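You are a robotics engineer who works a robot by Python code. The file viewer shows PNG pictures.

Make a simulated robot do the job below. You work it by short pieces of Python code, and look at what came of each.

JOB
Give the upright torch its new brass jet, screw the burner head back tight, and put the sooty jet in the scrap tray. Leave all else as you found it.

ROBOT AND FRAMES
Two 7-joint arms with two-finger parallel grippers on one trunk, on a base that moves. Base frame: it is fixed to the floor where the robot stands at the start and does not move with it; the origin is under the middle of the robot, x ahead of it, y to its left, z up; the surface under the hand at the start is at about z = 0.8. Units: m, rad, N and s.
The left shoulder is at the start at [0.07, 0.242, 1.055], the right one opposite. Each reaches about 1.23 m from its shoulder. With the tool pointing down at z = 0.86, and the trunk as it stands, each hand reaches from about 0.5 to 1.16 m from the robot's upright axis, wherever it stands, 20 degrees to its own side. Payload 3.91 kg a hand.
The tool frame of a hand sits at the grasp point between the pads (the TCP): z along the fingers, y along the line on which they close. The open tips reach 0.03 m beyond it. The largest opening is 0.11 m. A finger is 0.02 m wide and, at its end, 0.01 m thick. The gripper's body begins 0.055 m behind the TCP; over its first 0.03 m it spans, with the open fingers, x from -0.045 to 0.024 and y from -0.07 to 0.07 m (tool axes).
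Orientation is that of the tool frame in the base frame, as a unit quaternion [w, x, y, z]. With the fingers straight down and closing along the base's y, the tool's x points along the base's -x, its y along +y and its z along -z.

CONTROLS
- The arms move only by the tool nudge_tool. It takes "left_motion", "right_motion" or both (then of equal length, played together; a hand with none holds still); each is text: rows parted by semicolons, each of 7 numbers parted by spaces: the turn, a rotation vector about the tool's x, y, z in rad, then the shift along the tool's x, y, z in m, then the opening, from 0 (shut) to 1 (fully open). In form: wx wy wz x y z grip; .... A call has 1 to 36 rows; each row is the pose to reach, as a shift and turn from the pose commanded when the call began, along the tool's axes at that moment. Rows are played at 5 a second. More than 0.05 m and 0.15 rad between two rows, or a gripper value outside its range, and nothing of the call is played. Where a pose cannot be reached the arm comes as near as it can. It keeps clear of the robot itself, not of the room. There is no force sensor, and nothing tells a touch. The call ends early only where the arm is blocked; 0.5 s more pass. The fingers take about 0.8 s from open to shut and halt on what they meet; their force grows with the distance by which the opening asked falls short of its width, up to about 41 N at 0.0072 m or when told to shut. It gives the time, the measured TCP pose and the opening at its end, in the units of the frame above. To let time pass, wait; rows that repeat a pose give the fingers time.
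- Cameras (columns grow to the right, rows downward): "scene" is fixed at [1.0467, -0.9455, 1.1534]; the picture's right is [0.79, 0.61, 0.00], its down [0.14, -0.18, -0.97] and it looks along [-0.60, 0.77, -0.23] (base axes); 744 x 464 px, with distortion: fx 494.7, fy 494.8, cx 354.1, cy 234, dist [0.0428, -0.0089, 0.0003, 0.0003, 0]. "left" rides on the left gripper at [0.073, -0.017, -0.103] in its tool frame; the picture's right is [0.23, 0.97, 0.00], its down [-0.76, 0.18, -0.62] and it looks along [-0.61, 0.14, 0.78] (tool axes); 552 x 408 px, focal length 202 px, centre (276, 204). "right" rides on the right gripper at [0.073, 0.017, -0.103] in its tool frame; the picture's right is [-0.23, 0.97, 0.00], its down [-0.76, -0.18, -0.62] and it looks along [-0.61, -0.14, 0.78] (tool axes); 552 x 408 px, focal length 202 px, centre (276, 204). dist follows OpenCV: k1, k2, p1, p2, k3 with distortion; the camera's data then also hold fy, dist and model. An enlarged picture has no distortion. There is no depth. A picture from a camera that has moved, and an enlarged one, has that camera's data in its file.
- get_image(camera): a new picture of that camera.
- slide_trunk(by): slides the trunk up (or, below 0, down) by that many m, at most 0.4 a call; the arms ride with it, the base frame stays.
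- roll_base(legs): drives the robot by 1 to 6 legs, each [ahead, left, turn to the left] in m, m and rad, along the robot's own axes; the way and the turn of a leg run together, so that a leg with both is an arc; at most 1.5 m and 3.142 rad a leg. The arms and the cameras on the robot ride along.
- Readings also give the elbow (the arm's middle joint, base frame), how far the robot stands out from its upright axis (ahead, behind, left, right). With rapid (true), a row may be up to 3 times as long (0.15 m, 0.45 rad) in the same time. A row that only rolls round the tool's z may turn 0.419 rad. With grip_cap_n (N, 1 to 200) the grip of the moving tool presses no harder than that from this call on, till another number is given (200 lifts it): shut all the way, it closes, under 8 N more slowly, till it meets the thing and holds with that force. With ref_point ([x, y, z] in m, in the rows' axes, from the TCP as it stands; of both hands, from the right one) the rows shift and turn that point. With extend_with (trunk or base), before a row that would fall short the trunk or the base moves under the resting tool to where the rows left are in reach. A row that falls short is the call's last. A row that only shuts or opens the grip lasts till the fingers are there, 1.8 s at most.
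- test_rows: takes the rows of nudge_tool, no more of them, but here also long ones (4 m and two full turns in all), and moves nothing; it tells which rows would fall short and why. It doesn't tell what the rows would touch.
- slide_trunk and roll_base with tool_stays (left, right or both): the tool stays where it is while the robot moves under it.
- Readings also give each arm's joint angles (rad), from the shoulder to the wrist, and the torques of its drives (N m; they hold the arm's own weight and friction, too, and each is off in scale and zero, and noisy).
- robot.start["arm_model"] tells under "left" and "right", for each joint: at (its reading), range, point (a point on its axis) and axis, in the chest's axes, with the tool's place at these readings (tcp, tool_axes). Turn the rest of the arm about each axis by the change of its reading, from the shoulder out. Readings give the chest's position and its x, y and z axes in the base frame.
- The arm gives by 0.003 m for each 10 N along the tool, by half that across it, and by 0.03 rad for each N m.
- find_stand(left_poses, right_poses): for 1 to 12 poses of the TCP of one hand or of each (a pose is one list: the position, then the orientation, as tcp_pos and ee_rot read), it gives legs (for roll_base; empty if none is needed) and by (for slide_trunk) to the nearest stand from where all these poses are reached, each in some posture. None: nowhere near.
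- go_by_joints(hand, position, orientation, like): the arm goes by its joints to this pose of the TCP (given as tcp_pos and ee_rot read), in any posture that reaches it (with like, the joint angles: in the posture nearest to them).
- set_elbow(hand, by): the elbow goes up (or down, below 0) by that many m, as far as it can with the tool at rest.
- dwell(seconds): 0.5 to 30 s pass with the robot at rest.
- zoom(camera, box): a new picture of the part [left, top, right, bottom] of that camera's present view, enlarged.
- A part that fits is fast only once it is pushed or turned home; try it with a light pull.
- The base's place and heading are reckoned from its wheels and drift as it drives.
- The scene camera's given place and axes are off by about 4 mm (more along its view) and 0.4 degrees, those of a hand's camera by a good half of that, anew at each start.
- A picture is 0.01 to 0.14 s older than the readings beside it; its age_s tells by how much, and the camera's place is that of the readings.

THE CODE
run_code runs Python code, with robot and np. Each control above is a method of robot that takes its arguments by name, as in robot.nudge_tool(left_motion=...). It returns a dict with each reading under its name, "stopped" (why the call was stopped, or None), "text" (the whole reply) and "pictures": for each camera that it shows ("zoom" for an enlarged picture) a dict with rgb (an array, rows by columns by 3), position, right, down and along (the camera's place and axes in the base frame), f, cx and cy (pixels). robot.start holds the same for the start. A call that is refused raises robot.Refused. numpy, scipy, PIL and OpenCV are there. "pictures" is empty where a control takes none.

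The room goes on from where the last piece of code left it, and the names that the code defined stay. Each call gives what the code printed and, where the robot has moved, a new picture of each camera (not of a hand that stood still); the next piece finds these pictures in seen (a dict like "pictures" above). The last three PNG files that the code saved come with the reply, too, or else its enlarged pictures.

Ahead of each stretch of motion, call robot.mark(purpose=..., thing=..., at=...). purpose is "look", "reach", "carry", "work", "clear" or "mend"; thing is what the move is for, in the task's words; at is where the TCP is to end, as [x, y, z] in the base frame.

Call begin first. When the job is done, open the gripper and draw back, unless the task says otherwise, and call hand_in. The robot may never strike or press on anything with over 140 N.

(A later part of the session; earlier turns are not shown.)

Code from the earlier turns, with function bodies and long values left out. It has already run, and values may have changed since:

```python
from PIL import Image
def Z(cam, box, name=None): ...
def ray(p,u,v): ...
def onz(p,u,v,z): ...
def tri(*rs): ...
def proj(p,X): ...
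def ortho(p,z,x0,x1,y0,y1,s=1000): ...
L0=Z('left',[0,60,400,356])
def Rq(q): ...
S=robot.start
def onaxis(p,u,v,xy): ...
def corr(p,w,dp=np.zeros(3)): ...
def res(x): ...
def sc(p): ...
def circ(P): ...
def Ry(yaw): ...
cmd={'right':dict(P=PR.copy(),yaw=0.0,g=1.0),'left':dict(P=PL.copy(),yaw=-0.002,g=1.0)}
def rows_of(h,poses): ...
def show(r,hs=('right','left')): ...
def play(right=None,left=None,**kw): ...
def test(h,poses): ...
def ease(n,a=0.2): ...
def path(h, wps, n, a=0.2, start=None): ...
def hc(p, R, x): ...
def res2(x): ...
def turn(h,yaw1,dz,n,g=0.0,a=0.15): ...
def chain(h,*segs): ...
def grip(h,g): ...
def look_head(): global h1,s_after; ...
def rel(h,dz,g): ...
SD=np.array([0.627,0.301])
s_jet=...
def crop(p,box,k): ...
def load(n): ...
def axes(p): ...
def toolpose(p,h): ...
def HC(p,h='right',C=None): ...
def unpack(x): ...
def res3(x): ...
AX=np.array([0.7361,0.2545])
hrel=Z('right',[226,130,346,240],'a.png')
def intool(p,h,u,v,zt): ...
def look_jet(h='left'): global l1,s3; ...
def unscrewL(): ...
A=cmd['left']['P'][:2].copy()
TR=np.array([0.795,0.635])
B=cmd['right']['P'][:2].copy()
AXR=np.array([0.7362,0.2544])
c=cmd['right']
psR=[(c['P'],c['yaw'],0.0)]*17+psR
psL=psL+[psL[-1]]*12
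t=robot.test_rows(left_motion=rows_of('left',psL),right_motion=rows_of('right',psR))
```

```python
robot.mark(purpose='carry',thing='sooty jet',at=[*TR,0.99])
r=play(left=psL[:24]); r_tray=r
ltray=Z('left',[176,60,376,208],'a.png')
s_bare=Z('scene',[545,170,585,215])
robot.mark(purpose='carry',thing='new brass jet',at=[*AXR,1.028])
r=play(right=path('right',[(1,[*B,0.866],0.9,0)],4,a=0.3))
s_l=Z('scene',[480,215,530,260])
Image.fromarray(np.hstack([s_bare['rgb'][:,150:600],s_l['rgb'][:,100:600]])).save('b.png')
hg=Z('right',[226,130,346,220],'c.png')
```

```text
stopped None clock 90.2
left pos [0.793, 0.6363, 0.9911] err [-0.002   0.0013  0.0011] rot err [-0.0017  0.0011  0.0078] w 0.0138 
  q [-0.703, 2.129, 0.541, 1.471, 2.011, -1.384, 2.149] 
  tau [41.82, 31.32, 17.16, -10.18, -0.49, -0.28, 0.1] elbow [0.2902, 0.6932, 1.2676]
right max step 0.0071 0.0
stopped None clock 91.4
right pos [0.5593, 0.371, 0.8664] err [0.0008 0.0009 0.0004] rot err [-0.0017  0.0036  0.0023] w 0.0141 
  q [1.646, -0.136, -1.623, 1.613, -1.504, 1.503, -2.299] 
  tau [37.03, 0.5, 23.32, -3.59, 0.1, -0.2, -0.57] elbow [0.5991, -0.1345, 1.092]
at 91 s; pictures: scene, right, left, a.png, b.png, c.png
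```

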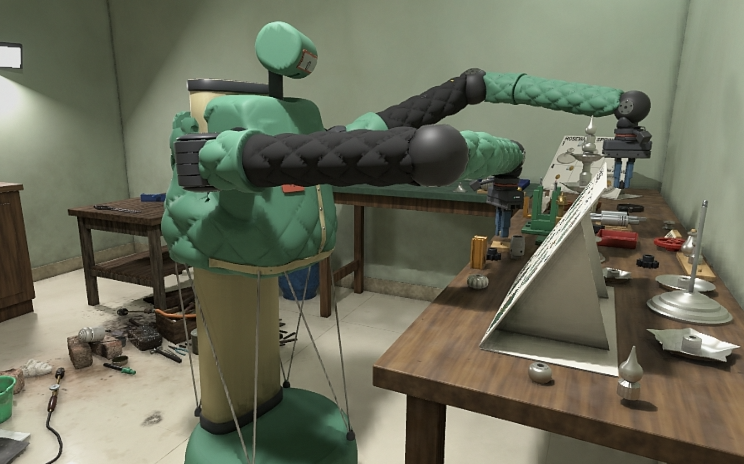

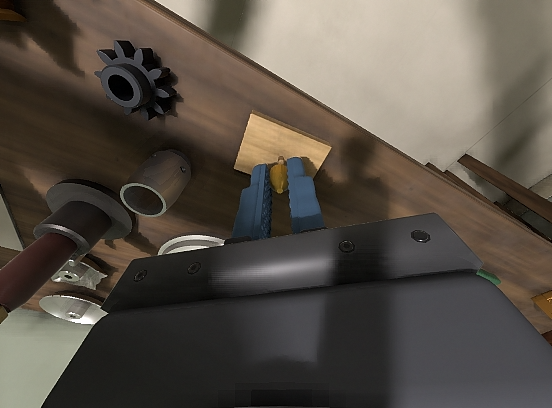

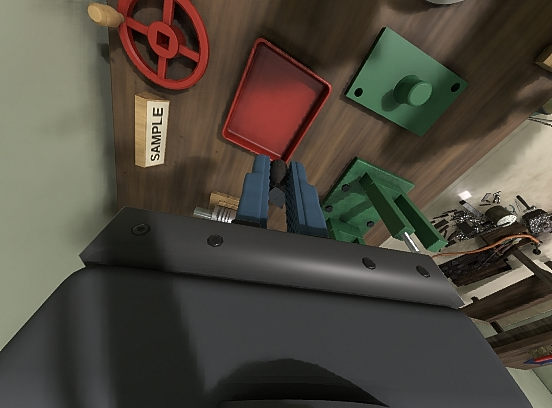

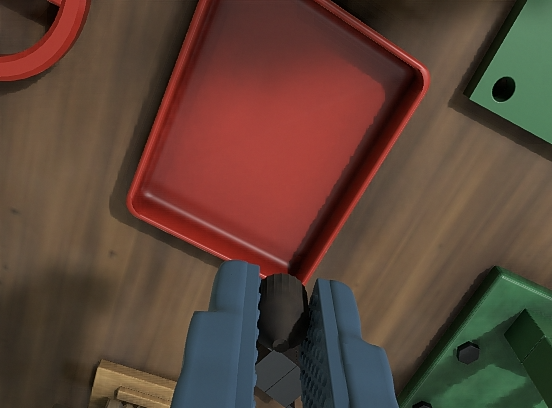

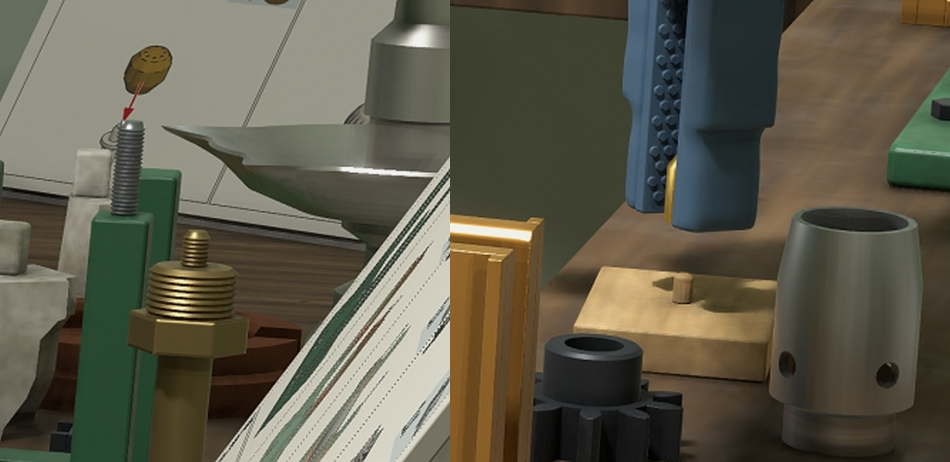

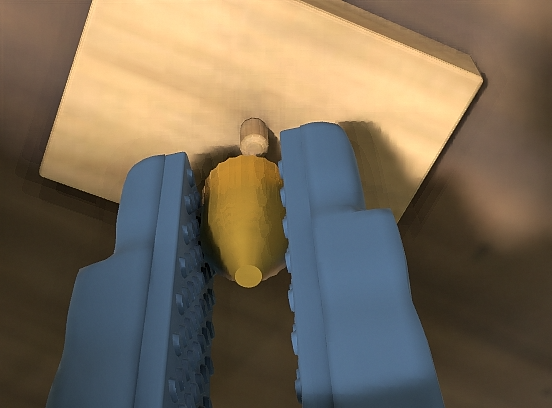

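```python
psR=path('right',[(0.30,[0.574,0.350,0.96],0.9,0),(0.58,[0.632,0.292,1.03],0.9,0),(0.80,[0.715,0.258,1.048],0.9,0),(0.89,[*AXR,1.041],0.9,0),(1,[*AXR,1.024],0.9,0)],16,a=0.2)
t=test('right',psR)
robot.mark(purpose='carry',thing='new brass jet',at=[*AXR,1.014])
if 'every row' in t['text']:
    r=play(right=psR)
    hj=Z('right',[246,135,316,200],'a.png')
    sj=Z('scene',[550,180,580,205],'b.png')
```

```text
right max step 0.034 0.0
every row is in reach
stopped None clock 95.0
right pos [0.7373, 0.2545, 1.0227] err [ 0.0011  0.0001 -0.0013] rot err [-0.0035  0.0027  0.0005] w 0.0141 
  q [1.759, 0.049, -1.494, 1.424, -1.4, 1.677, -2.651] 
  tau [42.24, 2.42, 23.53, -3.95, 0.08, -0.12, -0.52] elbow [0.605, -0.2301, 1.1605]
at 95 s; pictures: scene, right, a.png, b.png
```

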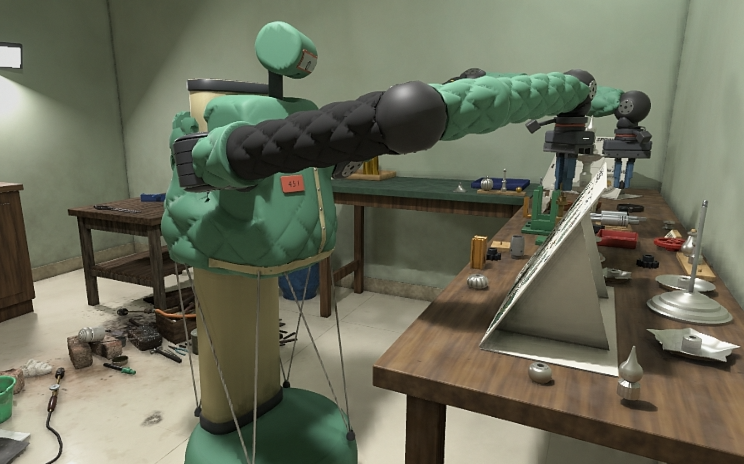

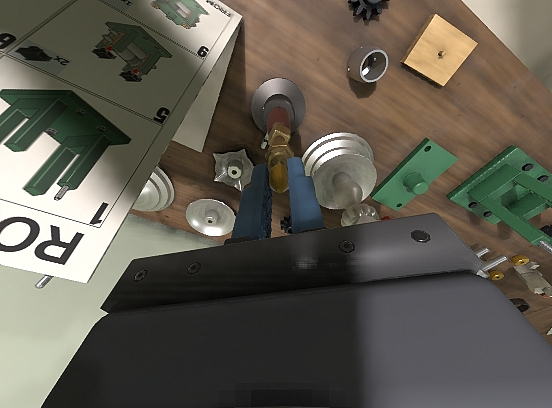

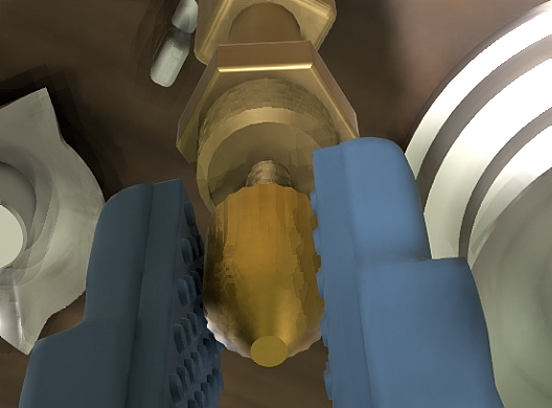

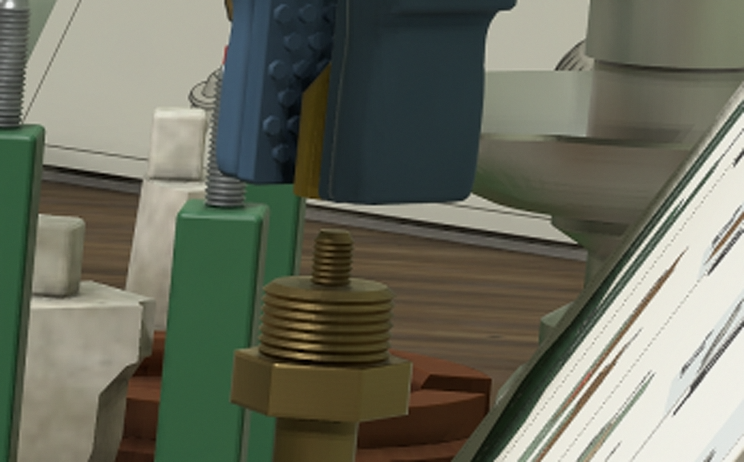

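```python
hj2=Z('right',[262,144,298,171],'a.png')
s=sc(sj)
for nm,(u,v) in dict(jetL=(294,193),nipL=(315,243),nipR=(353,245),niptop=(334,232),bossL=(263,290),bossR=(392,295),nipbase=(331,281)).items(): print(nm,onaxis(s,u,v,AX))
print('jet tip',intool(hj,'right',269,351,0.0075))
```

```text
jetL (np.float64(0.9921), -0.0063)
nipL (np.float64(0.9847), -0.0028)
nipR (np.float64(0.9847), 0.0025)
niptop (np.float64(0.9865), -0.0003)
bossL (np.float64(0.9773), -0.0094)
bossR (np.float64(0.9775), 0.0085)
nipbase (np.float64(0.9791), -0.0001)
jet tip [-0.0004 -0.0002  0.0075]
at 95 s; pictures: a.png
```

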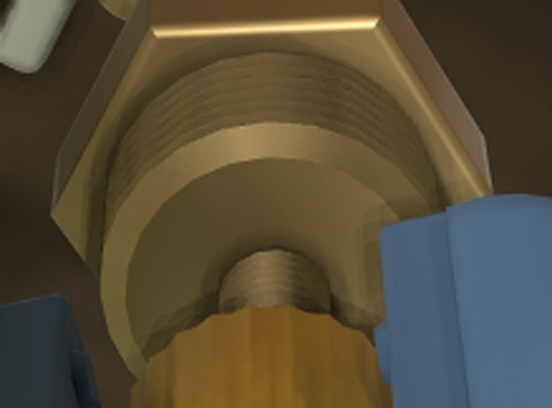

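```python
zb=0.0322+(0.9921-0.9787)
for dz in(-0.0007,0,0.0007):
    print('boss top',circ([intool(hj2,'right',u,v,zb+dz) for u,v in((275,157),(200,176),(150,225),(127,290),(140,345),(350,174),(395,207))]))
print('nipple base',circ([intool(hj2,'right',u,v,zb) for u,v in((275,249),(240,260),(222,285),(310,260),(329,285))]))
print('jet foot',circ([intool(hj2,'right',u,v,0.0322) for u,v in((258,306),(296,309),(220,314),(186,330),(334,320),(363,340),(158,355),(139,384))]))
```

```text
boss top (array([0.0005, 0.0005]), np.float64(0.008046573348232501), np.float64(6.880794005084678e-05))
boss top (array([0.0002, 0.0004]), np.float64(0.0080842875250603), np.float64(6.91304419042308e-05))
boss top (array([-0.0002,  0.0003]), np.float64(0.008122001701888098), np.float64(6.945294375762003e-05))
nipple base (array([-0.    ,  0.0002]), np.float64(0.003029690801028587), np.float64(2.0932418803448066e-05))
jet foot (array([-0.0003, -0.0003]), np.float64(0.006988330716213637), np.float64(3.726758061369916e-05))
at 95 s; pictures: none, as the robot has not moved
```

```python
c=cmd['right'];AJ=c['P'][:2]+[-0.00105,0.0]
robot.mark(purpose='carry',thing='new brass jet',at=[*AJ,1.0125])
r=play(right=[([*AJ,z],0.9,0.0) for z in(1.0225,1.020,1.017,1.0145,1.0125)])
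hj=Z('right',[246,135,316,200],'a.png')
sj=Z('scene',[550,180,580,205],'b.png')
```

```text
stopped None clock 96.2
right pos [0.7358, 0.2548, 1.0128] err [0.0007 0.0004 0.0003] rot err [-0.0027  0.0009  0.0005] w 0.0141 
  q [1.751, 0.052, -1.499, 1.435, -1.41, 1.669, -2.644] 
  tau [40.35, 1.78, 22.68, -5.36, 0.09, -0.26, -0.62] elbow [0.602, -0.2334, 1.1539]
at 96 s; pictures: scene, right, a.png, b.png
```

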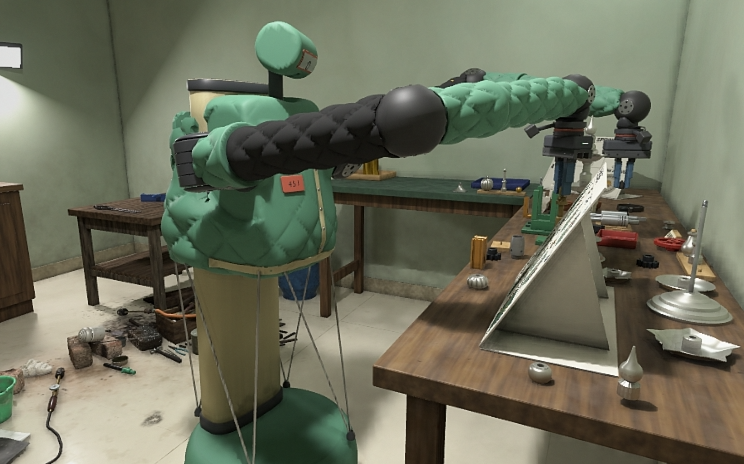

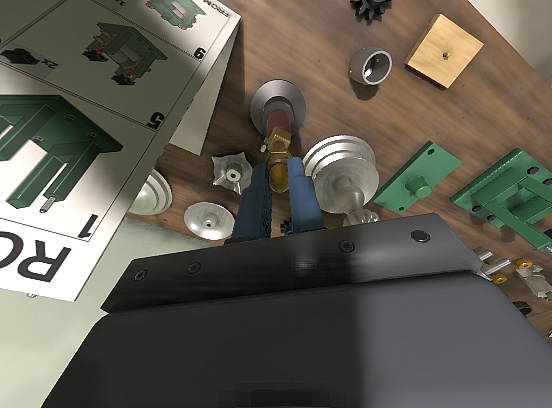

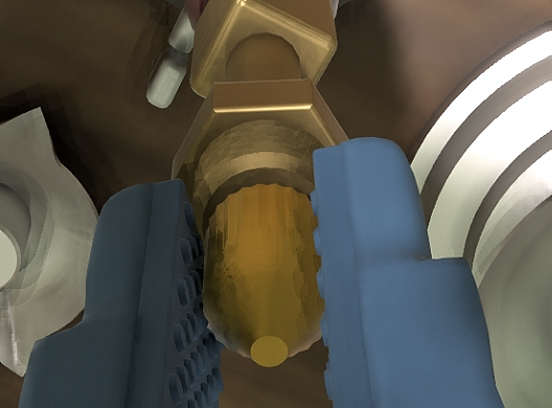

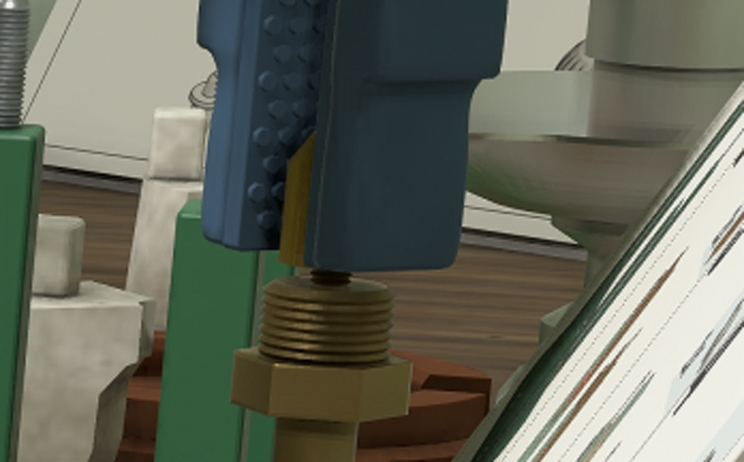

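```python
robot.mark(purpose='work',thing='new brass jet',at=[*AJ,1.011])
def look_new():
    global hj,sj,sj0
    sj0=sj
    hj=Z('right',[246,135,316,200],'a.png')
    sj=Z('scene',[550,180,580,205])
    Image.fromarray(np.hstack([sj0['rgb'][:,130:560],sj['rgb'][:,130:560]])).save('b.png')
r=play(right=turn('right',-4.78,-0.0014,17)); look_new()
```

```text
max roll 0.37472889057487624
stopped None clock 100.0
right pos [0.7366, 0.2551, 1.0126] err [0.0015 0.0007 0.0015] rot err [-0.0016 -0.0042 -0.0045] w 0.014 
  q [2.149, -0.024, -2.016, 1.436, -0.915, 1.262, 2.869] 
  tau [37.89, 6.7, 19.34, -9.7, 0.42, -0.13, -0.51] elbow [0.5306, -0.1985, 1.3368]
at 100 s; pictures: scene, right, a.png, b.png
```

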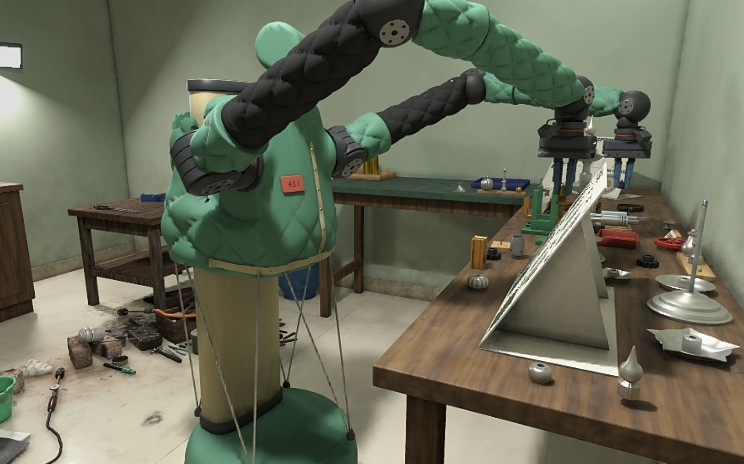

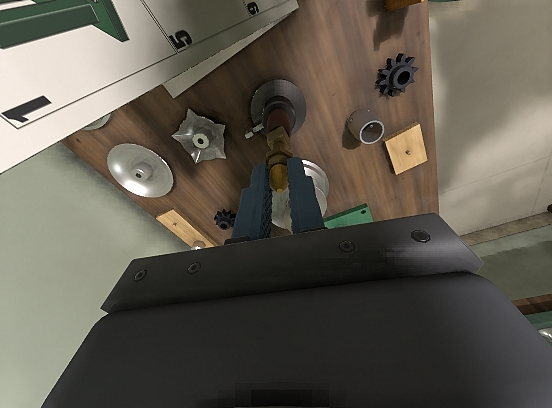

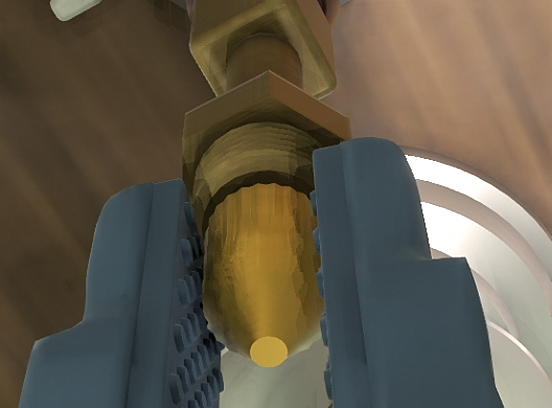

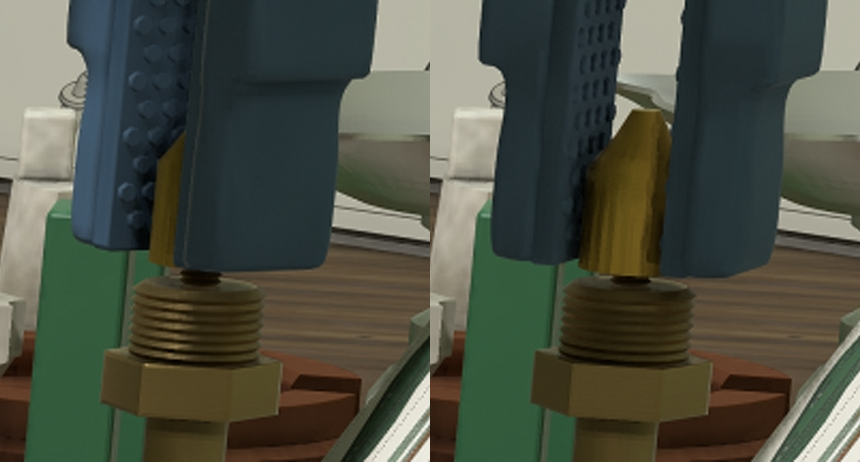

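```python
def conv(p,q,u,v): o,d=ray(p,u,v);return proj(q,o+d)
print('seated tip would be at',conv(s_jet,sj,354.5,158.5),'px/mm',proj(sj,[*AX,1.0])-proj(sj,[*AX,1.001]))
def screwR(yaw1,dz,up,gopen,thing,n=17):
    ps=chain('right',lambda:rel('right',up,gopen),lambda:turn('right',0.95,0.0,16,g=gopen),lambda:grip('right',0.0),lambda:turn('right',yaw1,dz,n))
    robot.mark(purpose='work',thing=thing,at=list(ps[-1][0]))
    return play(right=ps)
cmd['right']['P']=cmd['right']['P']  # commanded pose is tracked
r=screwR(-4.75,-0.0014,0.001,0.24,'new brass jet'); look_new()
```

```text
seated tip would be at [345.6529 122.1733] px/mm [-0.6595  6.6805]
max roll 0.4016542829104162
max roll 0.37604835849943563
stopped None clock 108.5
right pos [0.7352, 0.2546, 1.0103] err [ 0.      0.0002 -0.0004] rot err [-0.0015 -0.0042 -0.002 ] w 0.0141 
  q [2.129, -0.016, -1.991, 1.436, -0.944, 1.278, 2.85] 
  tau [39.48, 7.82, 19.58, -9.52, 0.53, -0.45, -0.62] elbow [0.5341, -0.1989, 1.3274]
at 109 s; pictures: scene, a.png, b.png
```

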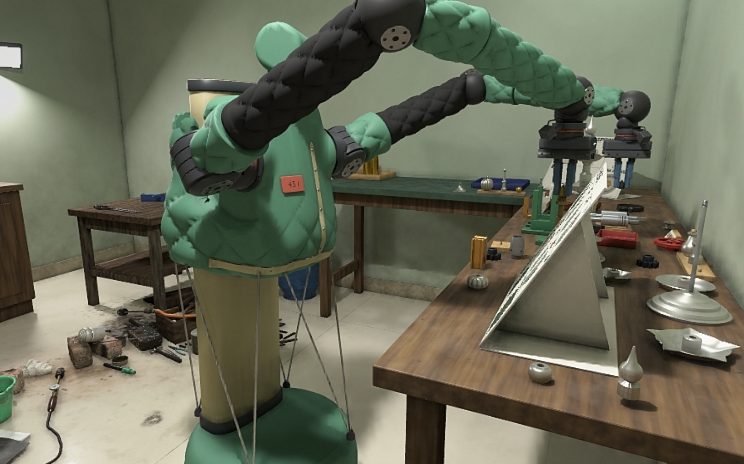

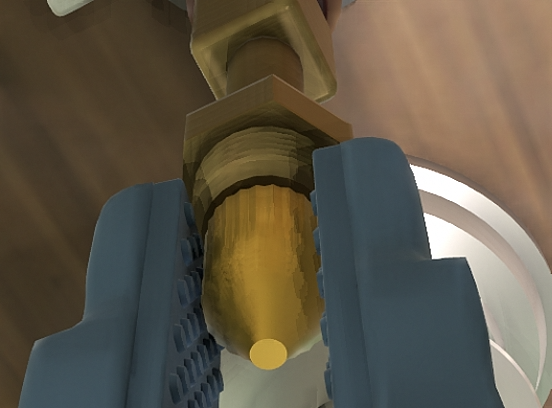

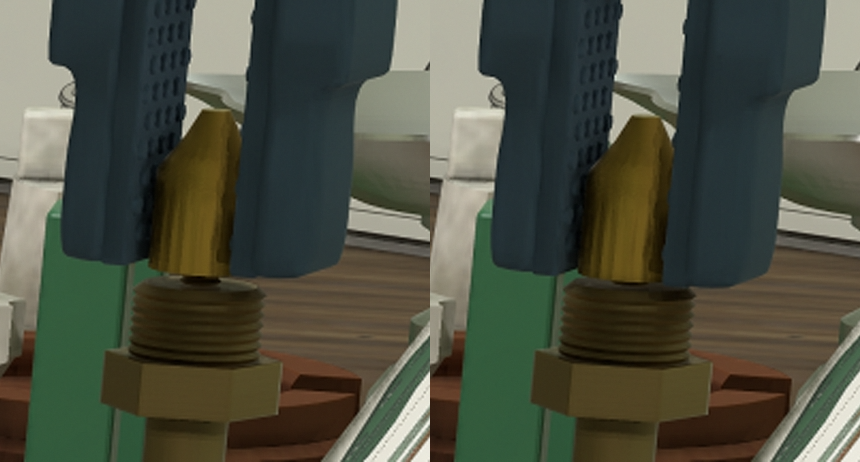

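```python
r=screwR(-4.75,-0.001,0.0014,0.24,'new brass jet'); look_new()
```

```text
max roll 0.3995513809056496
max roll 0.37604835849943563
stopped None clock 116.7
right pos [0.7356, 0.2549, 1.0107] err [ 0.0005  0.0005 -0.0004] rot err [-0.0015 -0.0042 -0.0063] w 0.014 
  q [2.121, -0.01, -1.976, 1.436, -0.96, 1.292, 2.861] 
  tau [39.23, 5.3, 19.99, -9.52, 0.77, -0.77, -0.77] elbow [0.5408, -0.2015, 1.325]
at 117 s; pictures: scene, a.png, b.png
```

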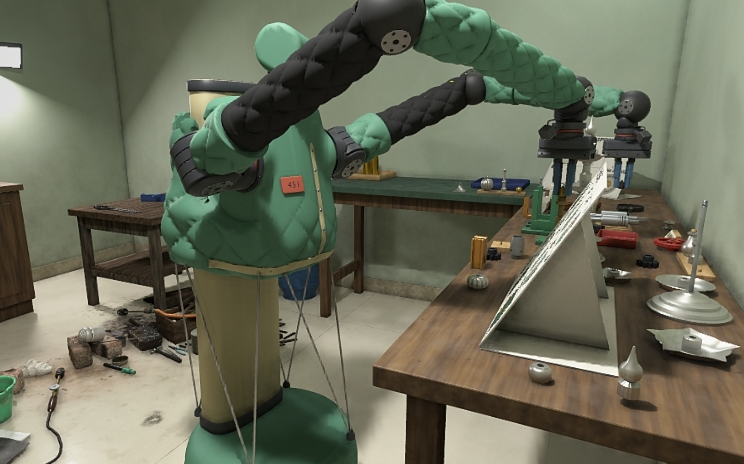

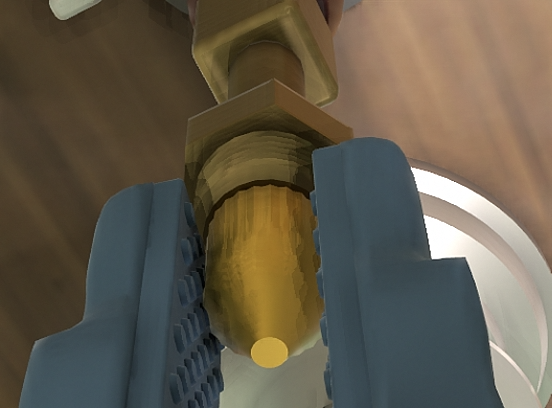

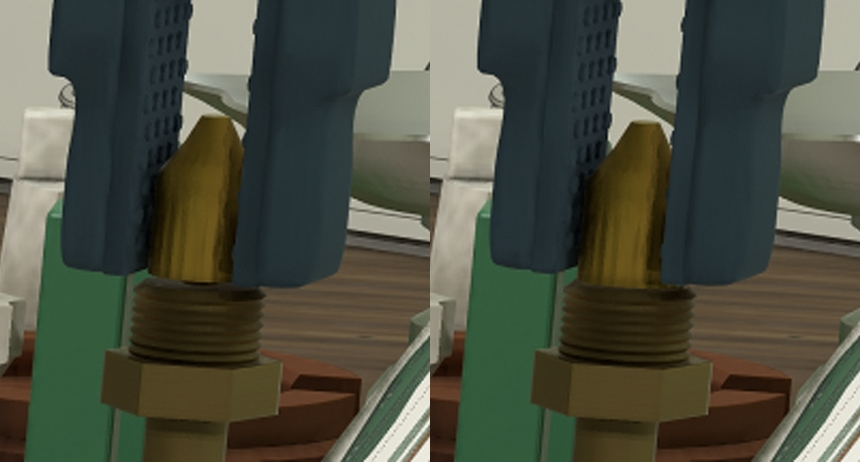

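```python
r=screwR(-0.75,-0.0003,0.0003,0.24,'new brass jet',n=7); look_new()
k0=Z('right',[266,158,294,186],'c.png')
```

```text
max roll 0.3995513809056496
max roll 0.2723758787126234
stopped None clock 123.1
right pos [0.7349, 0.256, 1.0117] err [-0.0002  0.0016  0.0006] rot err [ 0.007   0.0015 -0.0017] w 0.0138 
  q [1.81, 0.056, -1.574, 1.438, -1.342, 1.599, -1.004] 
  tau [40.77, 6.75, 20.05, -3.97, 0.0, 1.72, -0.49] elbow [0.5982, -0.2324, 1.1831]
at 123 s; pictures: scene, right, a.png, b.png, c.png
```

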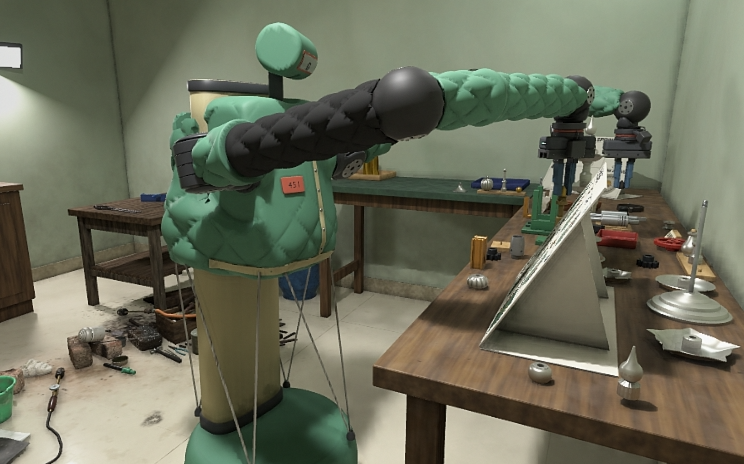

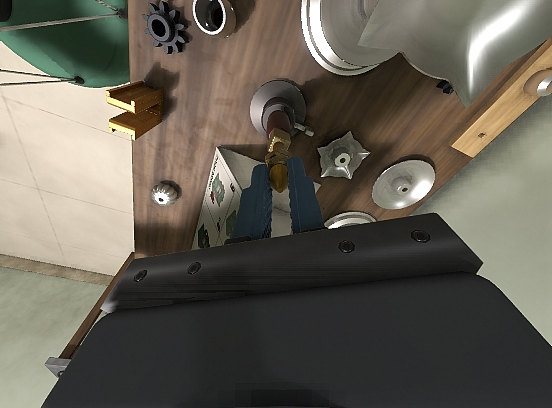

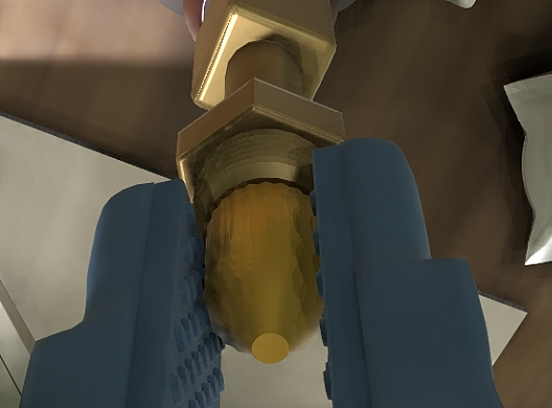

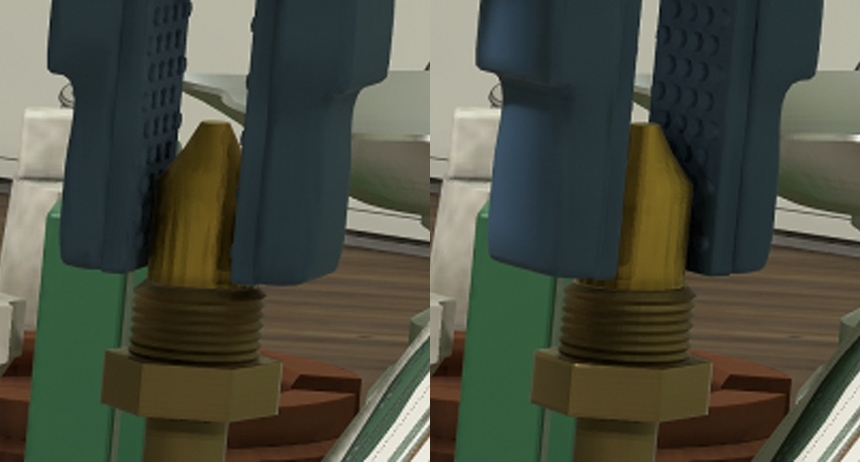

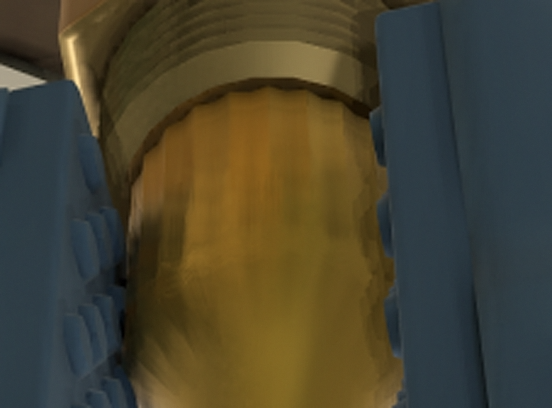

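```python
def tau(h='right',n=8):
    v=[]
    for i in range(n):
        q=robot.zoom(camera='scene',box=[550,180,580,205])
        if h+'_joint torques' in q: v.append(q[h+'_joint torques'][6])
    return v
print(tau(n=2))
sjA=sj
r=play(right=turn('right',-1.14,0,3)); look_new()
k1=Z('right',[266,158,294,186])
Image.fromarray(np.vstack([k0['rgb'][:220],k1['rgb'][:220]])).save('c.png')
```

```text
[]
max roll 0.1458012056638159
stopped None clock 124.1
right pos [0.7355, 0.2557, 1.0105] err [ 0.0004  0.0013 -0.0006] rot err [0.0028 0.0006 0.0012] w 0.0139 
  q [1.827, 0.054, -1.597, 1.436, -1.323, 1.585, -0.623] 
  tau [40.32, 6.36, 23.43, -5.08, 0.26, 1.53, -0.69] elbow [0.5965, -0.2366, 1.1874]
at 124 s; pictures: scene, right, a.png, b.png, c.png
```

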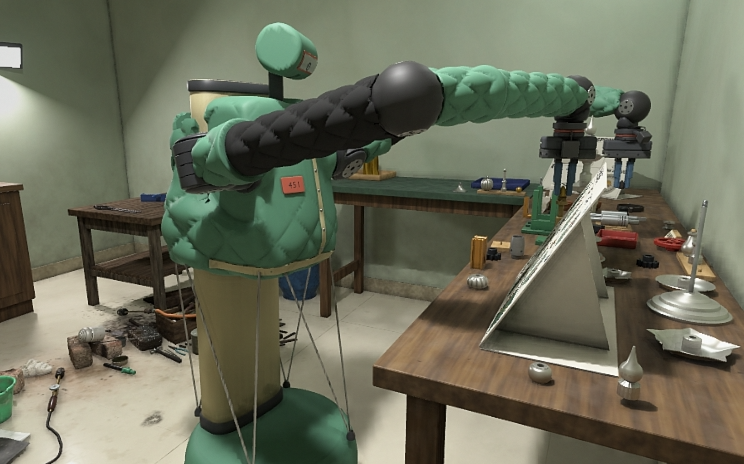

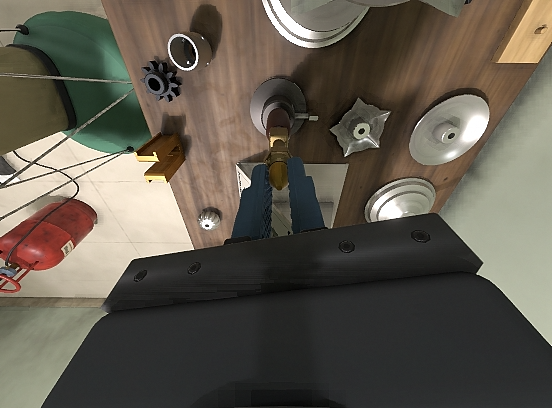

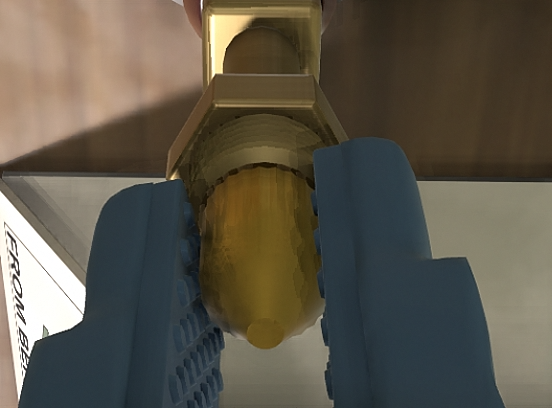

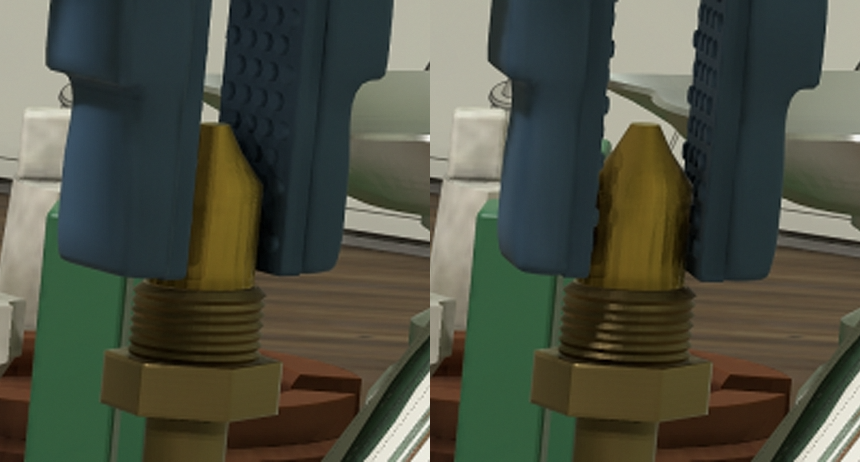

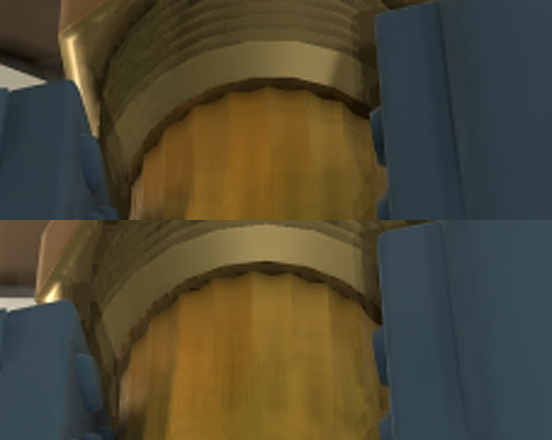

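```python
sk0=Z('scene',[559,189,569,198])
r=play(right=turn('right',-1.28,0,2))
sk1=Z('scene',[559,189,569,198])
k2=Z('right',[266,158,294,186])
Image.fromarray(np.vstack([k1['rgb'][:220],k2['rgb'][:220]])).save('c.png')
Image.fromarray(np.vstack([sk0['rgb'][100:400],sk1['rgb'][100:400]])).save('b.png')
hj=Z('right',[246,135,316,200],'a.png')
```

```text
max roll 0.0700333660451423
stopped None clock 125.0
right pos [0.7349, 0.2548, 1.01] err [-0.0002  0.0004 -0.0011] rot err [ 0.      0.     -0.0026] w 0.0139 
  q [1.834, 0.054, -1.606, 1.436, -1.318, 1.58, -0.48] 
  tau [42.34, 1.56, 23.68, -3.34, 1.11, 0.4, -0.14] elbow [0.5936, -0.2313, 1.1936]
at 125 s; pictures: scene, right, c.png, b.png, a.png
```

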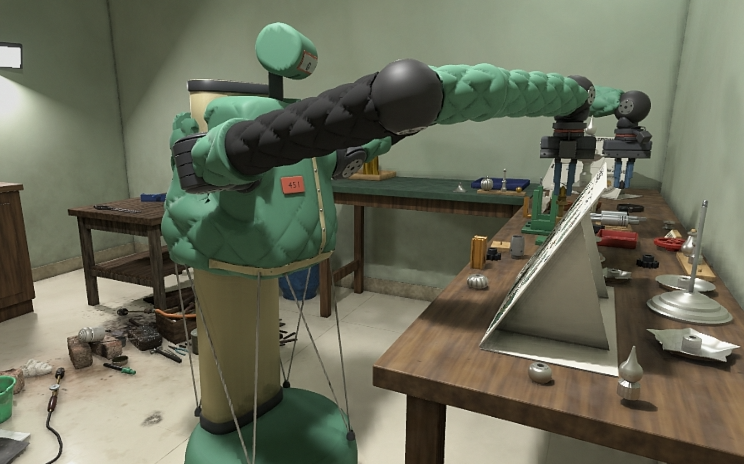

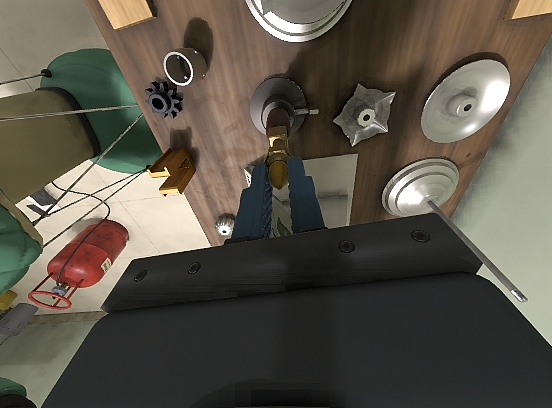

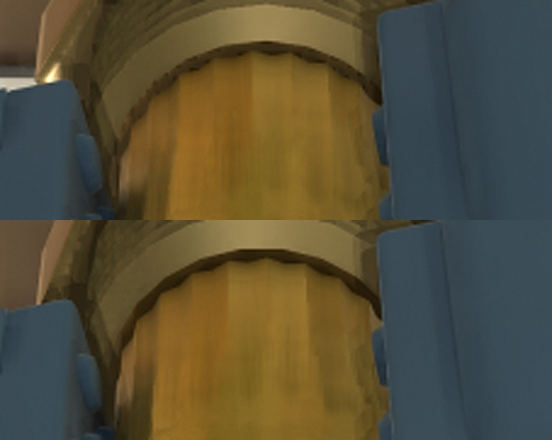

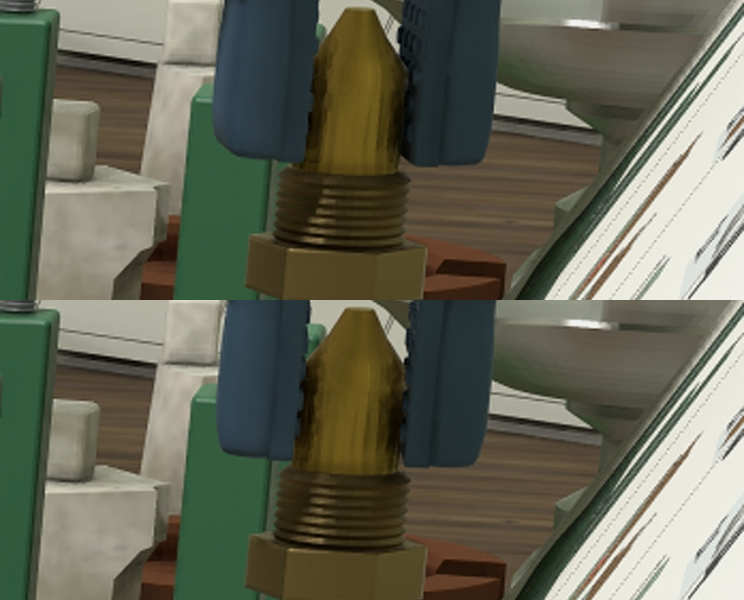

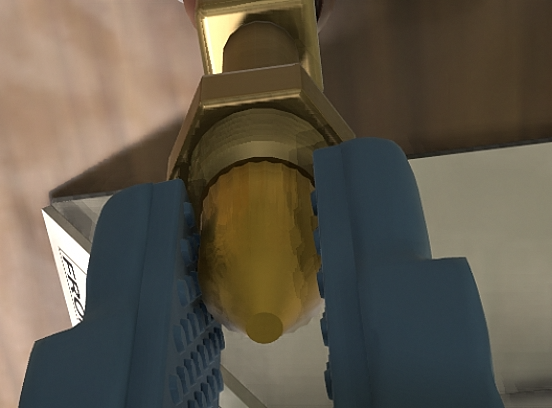

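```python
print('head rim in tool at release',circ([intool(hrel,'right',u,v,-0.0165) for u,v in((255,224),(159,297),(351,297),(255,370),(188,246),(323,348))]))
robot.mark(purpose='clear',thing='new brass jet',at=[*AJ,1.045])
r=play(right=grip('right',0.26))
ps=path('right',[(0.2,[*AJ,1.045],-0.80,0.32),(0.42,[0.69,0.268,1.055],-0.18,0.46),(0.62,[0.636,0.297,1.01],0.42,0.48),(0.80,[*SD,0.915],0.84,0.48),(0.88,[*SD,0.875],0.9,0.48),(1,[*SD,0.8438],0.9,0.48)],24,a=0.12)
for p_ in ps: print(p_[0],round(p_[1],2),end='; ')
t=test('right',ps)
if 'every row' in t['text']:
    robot.mark(purpose='reach',thing='burner head',at=[*SD,0.8438])
    r=play(right=ps)
    hp=Z('right',[226,130,346,240],'a.png')
    sjn=Z('scene',[545,170,585,215])
    Image.fromarray(np.hstack([s_jet['rgb'][:,150:600],sjn['rgb'][:,150:600]])).save('b.png')
```

```text
head rim in tool at release (array([0.0018, 0.0003]), np.float64(0.014774875069176194), np.float64(7.035920804305401e-05))
stopped None clock 125.7
right pos [0.7349, 0.2536, 1.0118] err [-0.0002 -0.0008  0.0007] rot err [-0.0012 -0.0016 -0.0042] w 0.0289 
  q [1.834, 0.054, -1.606, 1.438, -1.316, 1.58, -0.475] 
  tau [41.1, 3.62, 24.86, -5.16, 0.14, -0.23, -0.58] elbow [0.5932, -0.2359, 1.1952]
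right max step 0.0269 0.142
[0.7351 0.2544 1.0145] -1.25; [0.7351 0.2544 1.0212] -1.18; [0.7351 0.2544 1.0301] -1.07; [0.7351 0.2544 1.0377] -0.96; [0.7351 0.2544 1.0434] -0.85; [0.734  0.2547 1.0469] -0.73; [0.7275 0.2564 1.0499] -0.61; [0.717  0.2594 1.0524] -0.48; [0.7047 0.263  1.0541] -0.34; [0.6927 0.267  1.055 ] -0.21; [0.6806 0.2722 1.053 ] -0.08; [0.6658 0.28   1.0452] 0.07; [0.6512 0.2884 1.0333] 0.21; [0.6399 0.2949 1.0191] 0.34; [0.6346 0.2976 1.0039] 0.47; [0.6313 0.2991 0.9823] 0.59; [0.6287 0.3003 0.956 ] 0.71; [0.6272 0.3009 0.9291] 0.8; [0.627  0.301  0.9045] 0.86; [0.627  0.301  0.8809] 0.9; [0.627  0.301  0.8646] 0.9; [0.627  0.301  0.8521] 0.9; [0.627  0.301  0.8458] 0.9; [0.627  0.301  0.8438] 0.9; every row is in reach
stopped None clock 130.7
right pos [0.6276, 0.3016, 0.8429] err [ 0.0006  0.0006 -0.0009] rot err [-0.0044  0.0045  0.0005] w 0.0525 
  q [1.588, -0.003, -1.614, 1.628, -1.562, 1.522, -2.412] 
  tau [40.04, -0.89, 24.47, -3.57, 0.03, -0.06, -0.56] elbow [0.6131, -0.2033, 1.063]
at 131 s; pictures: scene, right, a.png, b.png
```

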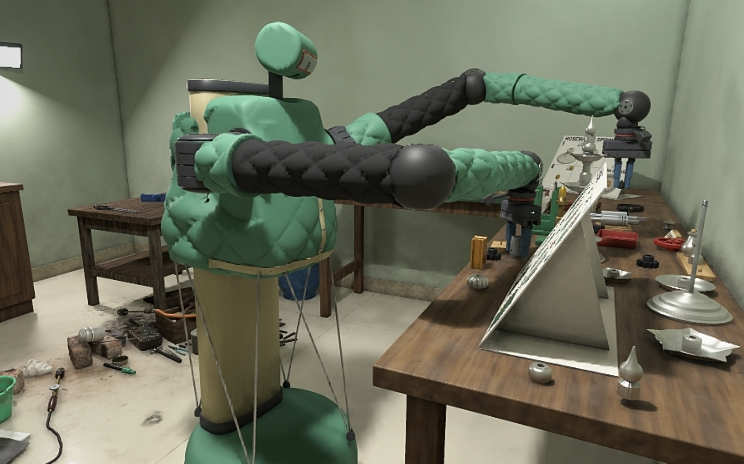

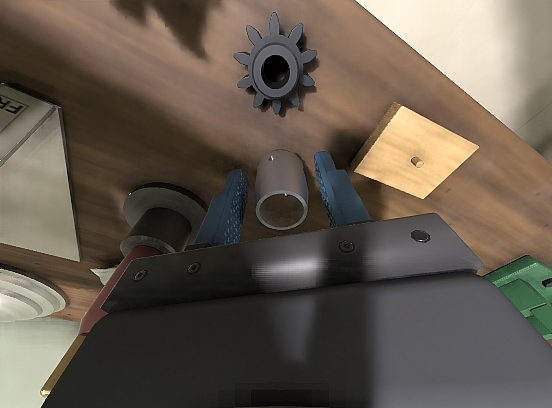

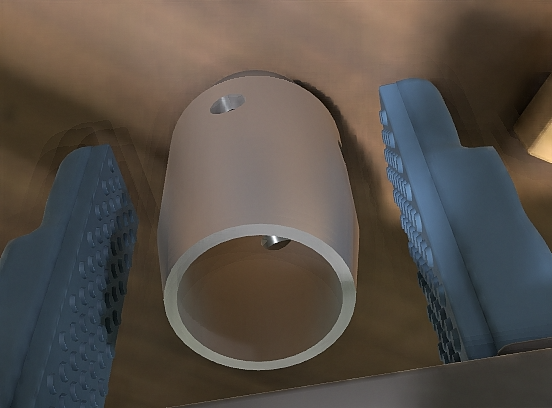

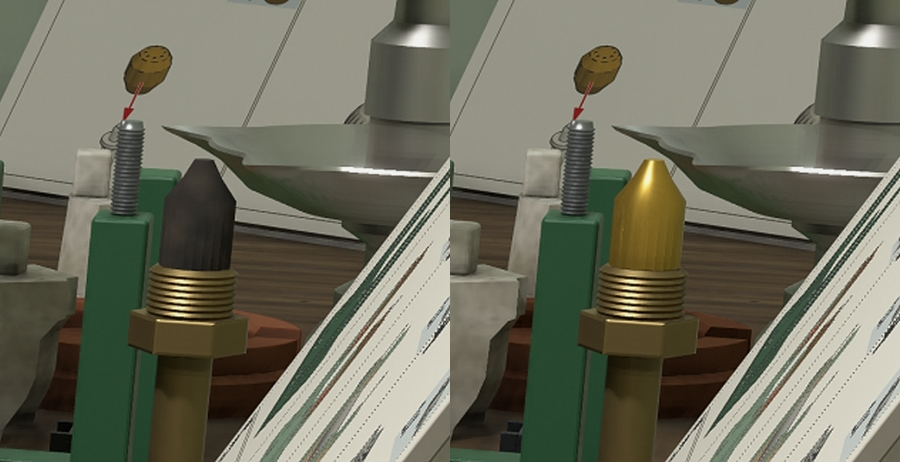

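```python
print(circ([intool(hp,'right',u,v,-0.0152) for u,v in((260,224),(164,297),(356,297),(260,370),(193,246),(328,348))]))
c=cmd['right'];Pn=c['P']+Ry(0.9)@[0.0005,0.0007,0]
r=play(right=[(Pn,0.9,0.46),(Pn,0.9,0.0)])
hp2=Z('right',[226,130,346,240])
AH=np.array([0.7357,0.2544])
robot.mark(purpose='carry',thing='burner head',at=[*AH,1.015])
ps=path('right',[(0.12,[*Pn[:2],0.872],0.9,0),(0.45,[0.631,0.298,0.99],0.92,0),(0.68,[0.675,0.277,1.058],0.94,0),(0.84,[0.728,0.257,1.066],0.95,0),(0.91,[*AH,1.06],0.95,0),(1,[*AH,1.044],0.95,0)],19,a=0.18)
for p_ in ps: print(p_[0],end=' ')
t=test('right',ps)
if 'every row' in t['text'] and 0.032<r['right_gripper_width']<0.036:
    r=play(right=ps)
    hh=Z('right',[226,110,346,240],'a.png')
    sh=Z('scene',[545,165,585,205],'b.png')
```

```text
(array([0.0006, 0.0009]), np.float64(0.015002474820462781), np.float64(5.2715263496871945e-05))
stopped None clock 131.7
right pos [0.6272, 0.3017, 0.8424] err [ 0.0011  0.0007 -0.0014] rot err [-0.0035  0.0027  0.0005] w 0.0343 
  q [1.588, -0.003, -1.616, 1.63, -1.564, 1.522, -2.41] 
  tau [41.43, 0.59, 25.33, -2.96, 0.01, -0.28, -0.62] elbow [0.6131, -0.2033, 1.063]
right max step 0.0254 0.006
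[0.6261 0.301  0.8475] [0.6261 0.301  0.8554] [0.6261 0.301  0.8685] [0.6262 0.301  0.8863] [0.6267 0.3007 0.9074] [0.6274 0.3002 0.9304] [0.6285 0.2995 0.9538] [0.6299 0.2987 0.9763] [0.632  0.2974 0.9967] [0.6399 0.2934 1.0186] [0.6527 0.2872 1.0394] [0.6678 0.2802 1.0543] [0.6848 0.273  1.0605] [0.7082 0.2641 1.0643] [0.7268 0.2574 1.066 ] [0.7351 0.2546 1.0619] [0.7357 0.2544 1.0548] [0.7357 0.2544 1.0479] [0.7357 0.2544 1.044 ] every row is in reach
stopped None clock 135.8
right pos [0.7368, 0.256, 1.0434] err [ 0.0011  0.0016 -0.0006] rot err [ 0.0027 -0.0009 -0.003 ] w 0.0343 
  q [1.763, 0.044, -1.452, 1.412, -1.407, 1.716, -2.697] 
  tau [41.98, 2.52, 23.59, -5.19, 0.18, -0.25, -0.63] elbow [0.6024, -0.23, 1.1596]
at 136 s; pictures: scene, right, a.png, b.png
```

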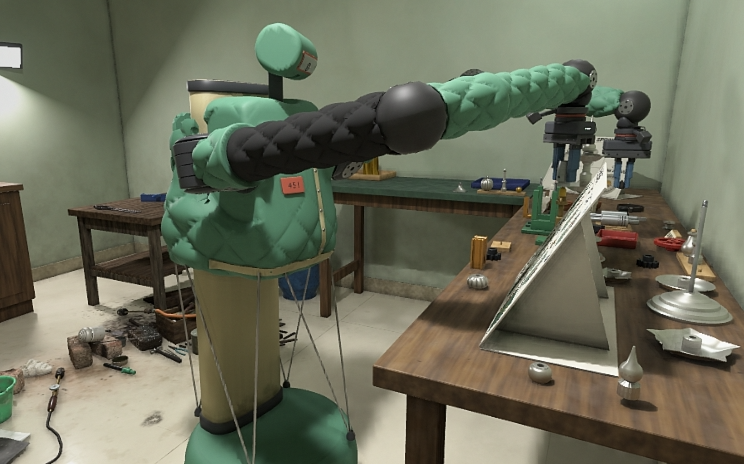

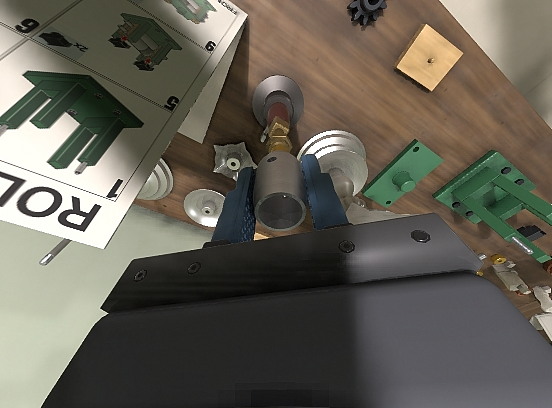

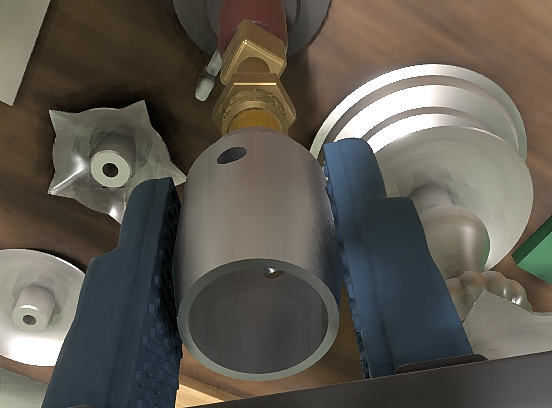

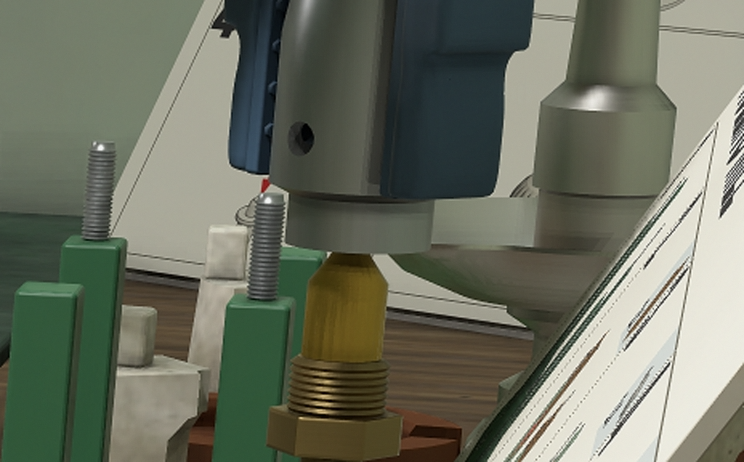

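```python
hh2=Z('right',[262,128,300,160],'a.png')
s=sc(sh)
for nm,(u,v) in dict(colL=(286,241),colR=(430,246),jetL=(308,285),jetR=(387,289),bossL=(291,365),bossR=(389,369)).items(): print(nm,onaxis(s,u,v,AX))
print('rim',circ([intool(hh,'right',u,v,-0.0152) for u,v in((258,259),(177,318),(340,318),(258,380),(200,276),(316,362))]))
```

```text
colL (np.float64(1.0015), -0.0123)
colR (np.float64(1.0018), 0.0142)
jetL (np.float64(0.9929), -0.0075)
jetR (np.float64(0.9928), 0.0071)
bossL (np.float64(0.9766), -0.0093)
bossR (np.float64(0.9769), 0.0089)
rim (array([-0.0005, -0.0002]), np.float64(0.01508158285218538), np.float64(0.0002274925393733144))
at 136 s; pictures: a.png
```

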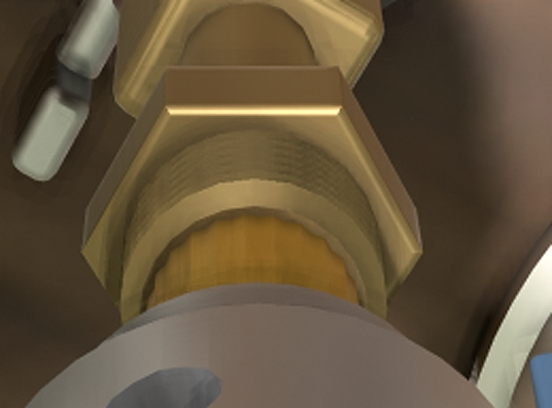

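```python
zc=0.0430; zb=zc+(1.0016-0.9787)
print('boss top',circ([intool(hh2,'right',u,v,zb) for u,v in((255,207),(205,219),(165,250),(143,300),(305,221),(345,255),(364,295))]))
print('collar',circ([intool(hh2,'right',u,v,zc) for u,v in((255,283),(200,290),(150,308),(115,335),(310,289),(355,305),(390,326))]))
```

```text
boss top (array([ 0.0006, -0.0001]), np.float64(0.007824341840726), np.float64(9.416147207259515e-05))
collar (array([ 0.    , -0.0002]), np.float64(0.013053412180512921), np.float64(9.396128277709866e-05))
at 136 s; pictures: none, as the robot has not moved
```

```python
AH=AH+[-0.00072,-0.00084]
robot.mark(purpose='carry',thing='burner head',at=[*AH,1.0138])
r=play(right=[([*AH,z],0.95,0.0) for z in(1.041,1.035,1.028,1.022,1.018,1.0155,1.0138)])
look_head()
```

```text
stopped None clock 137.3
right pos [0.7347, 0.2547, 1.0143] err [-0.0003  0.0011  0.0005] rot err [ 0.0036 -0.0026 -0.003 ] w 0.0343 
  q [1.74, 0.054, -1.48, 1.44, -1.424, 1.679, -2.688] 
  tau [41.12, 3.22, 20.59, -3.91, -0.01, 1.34, -0.67] elbow [0.6077, -0.234, 1.1492]
at 137 s; pictures: scene, right, a.png, b.png
```

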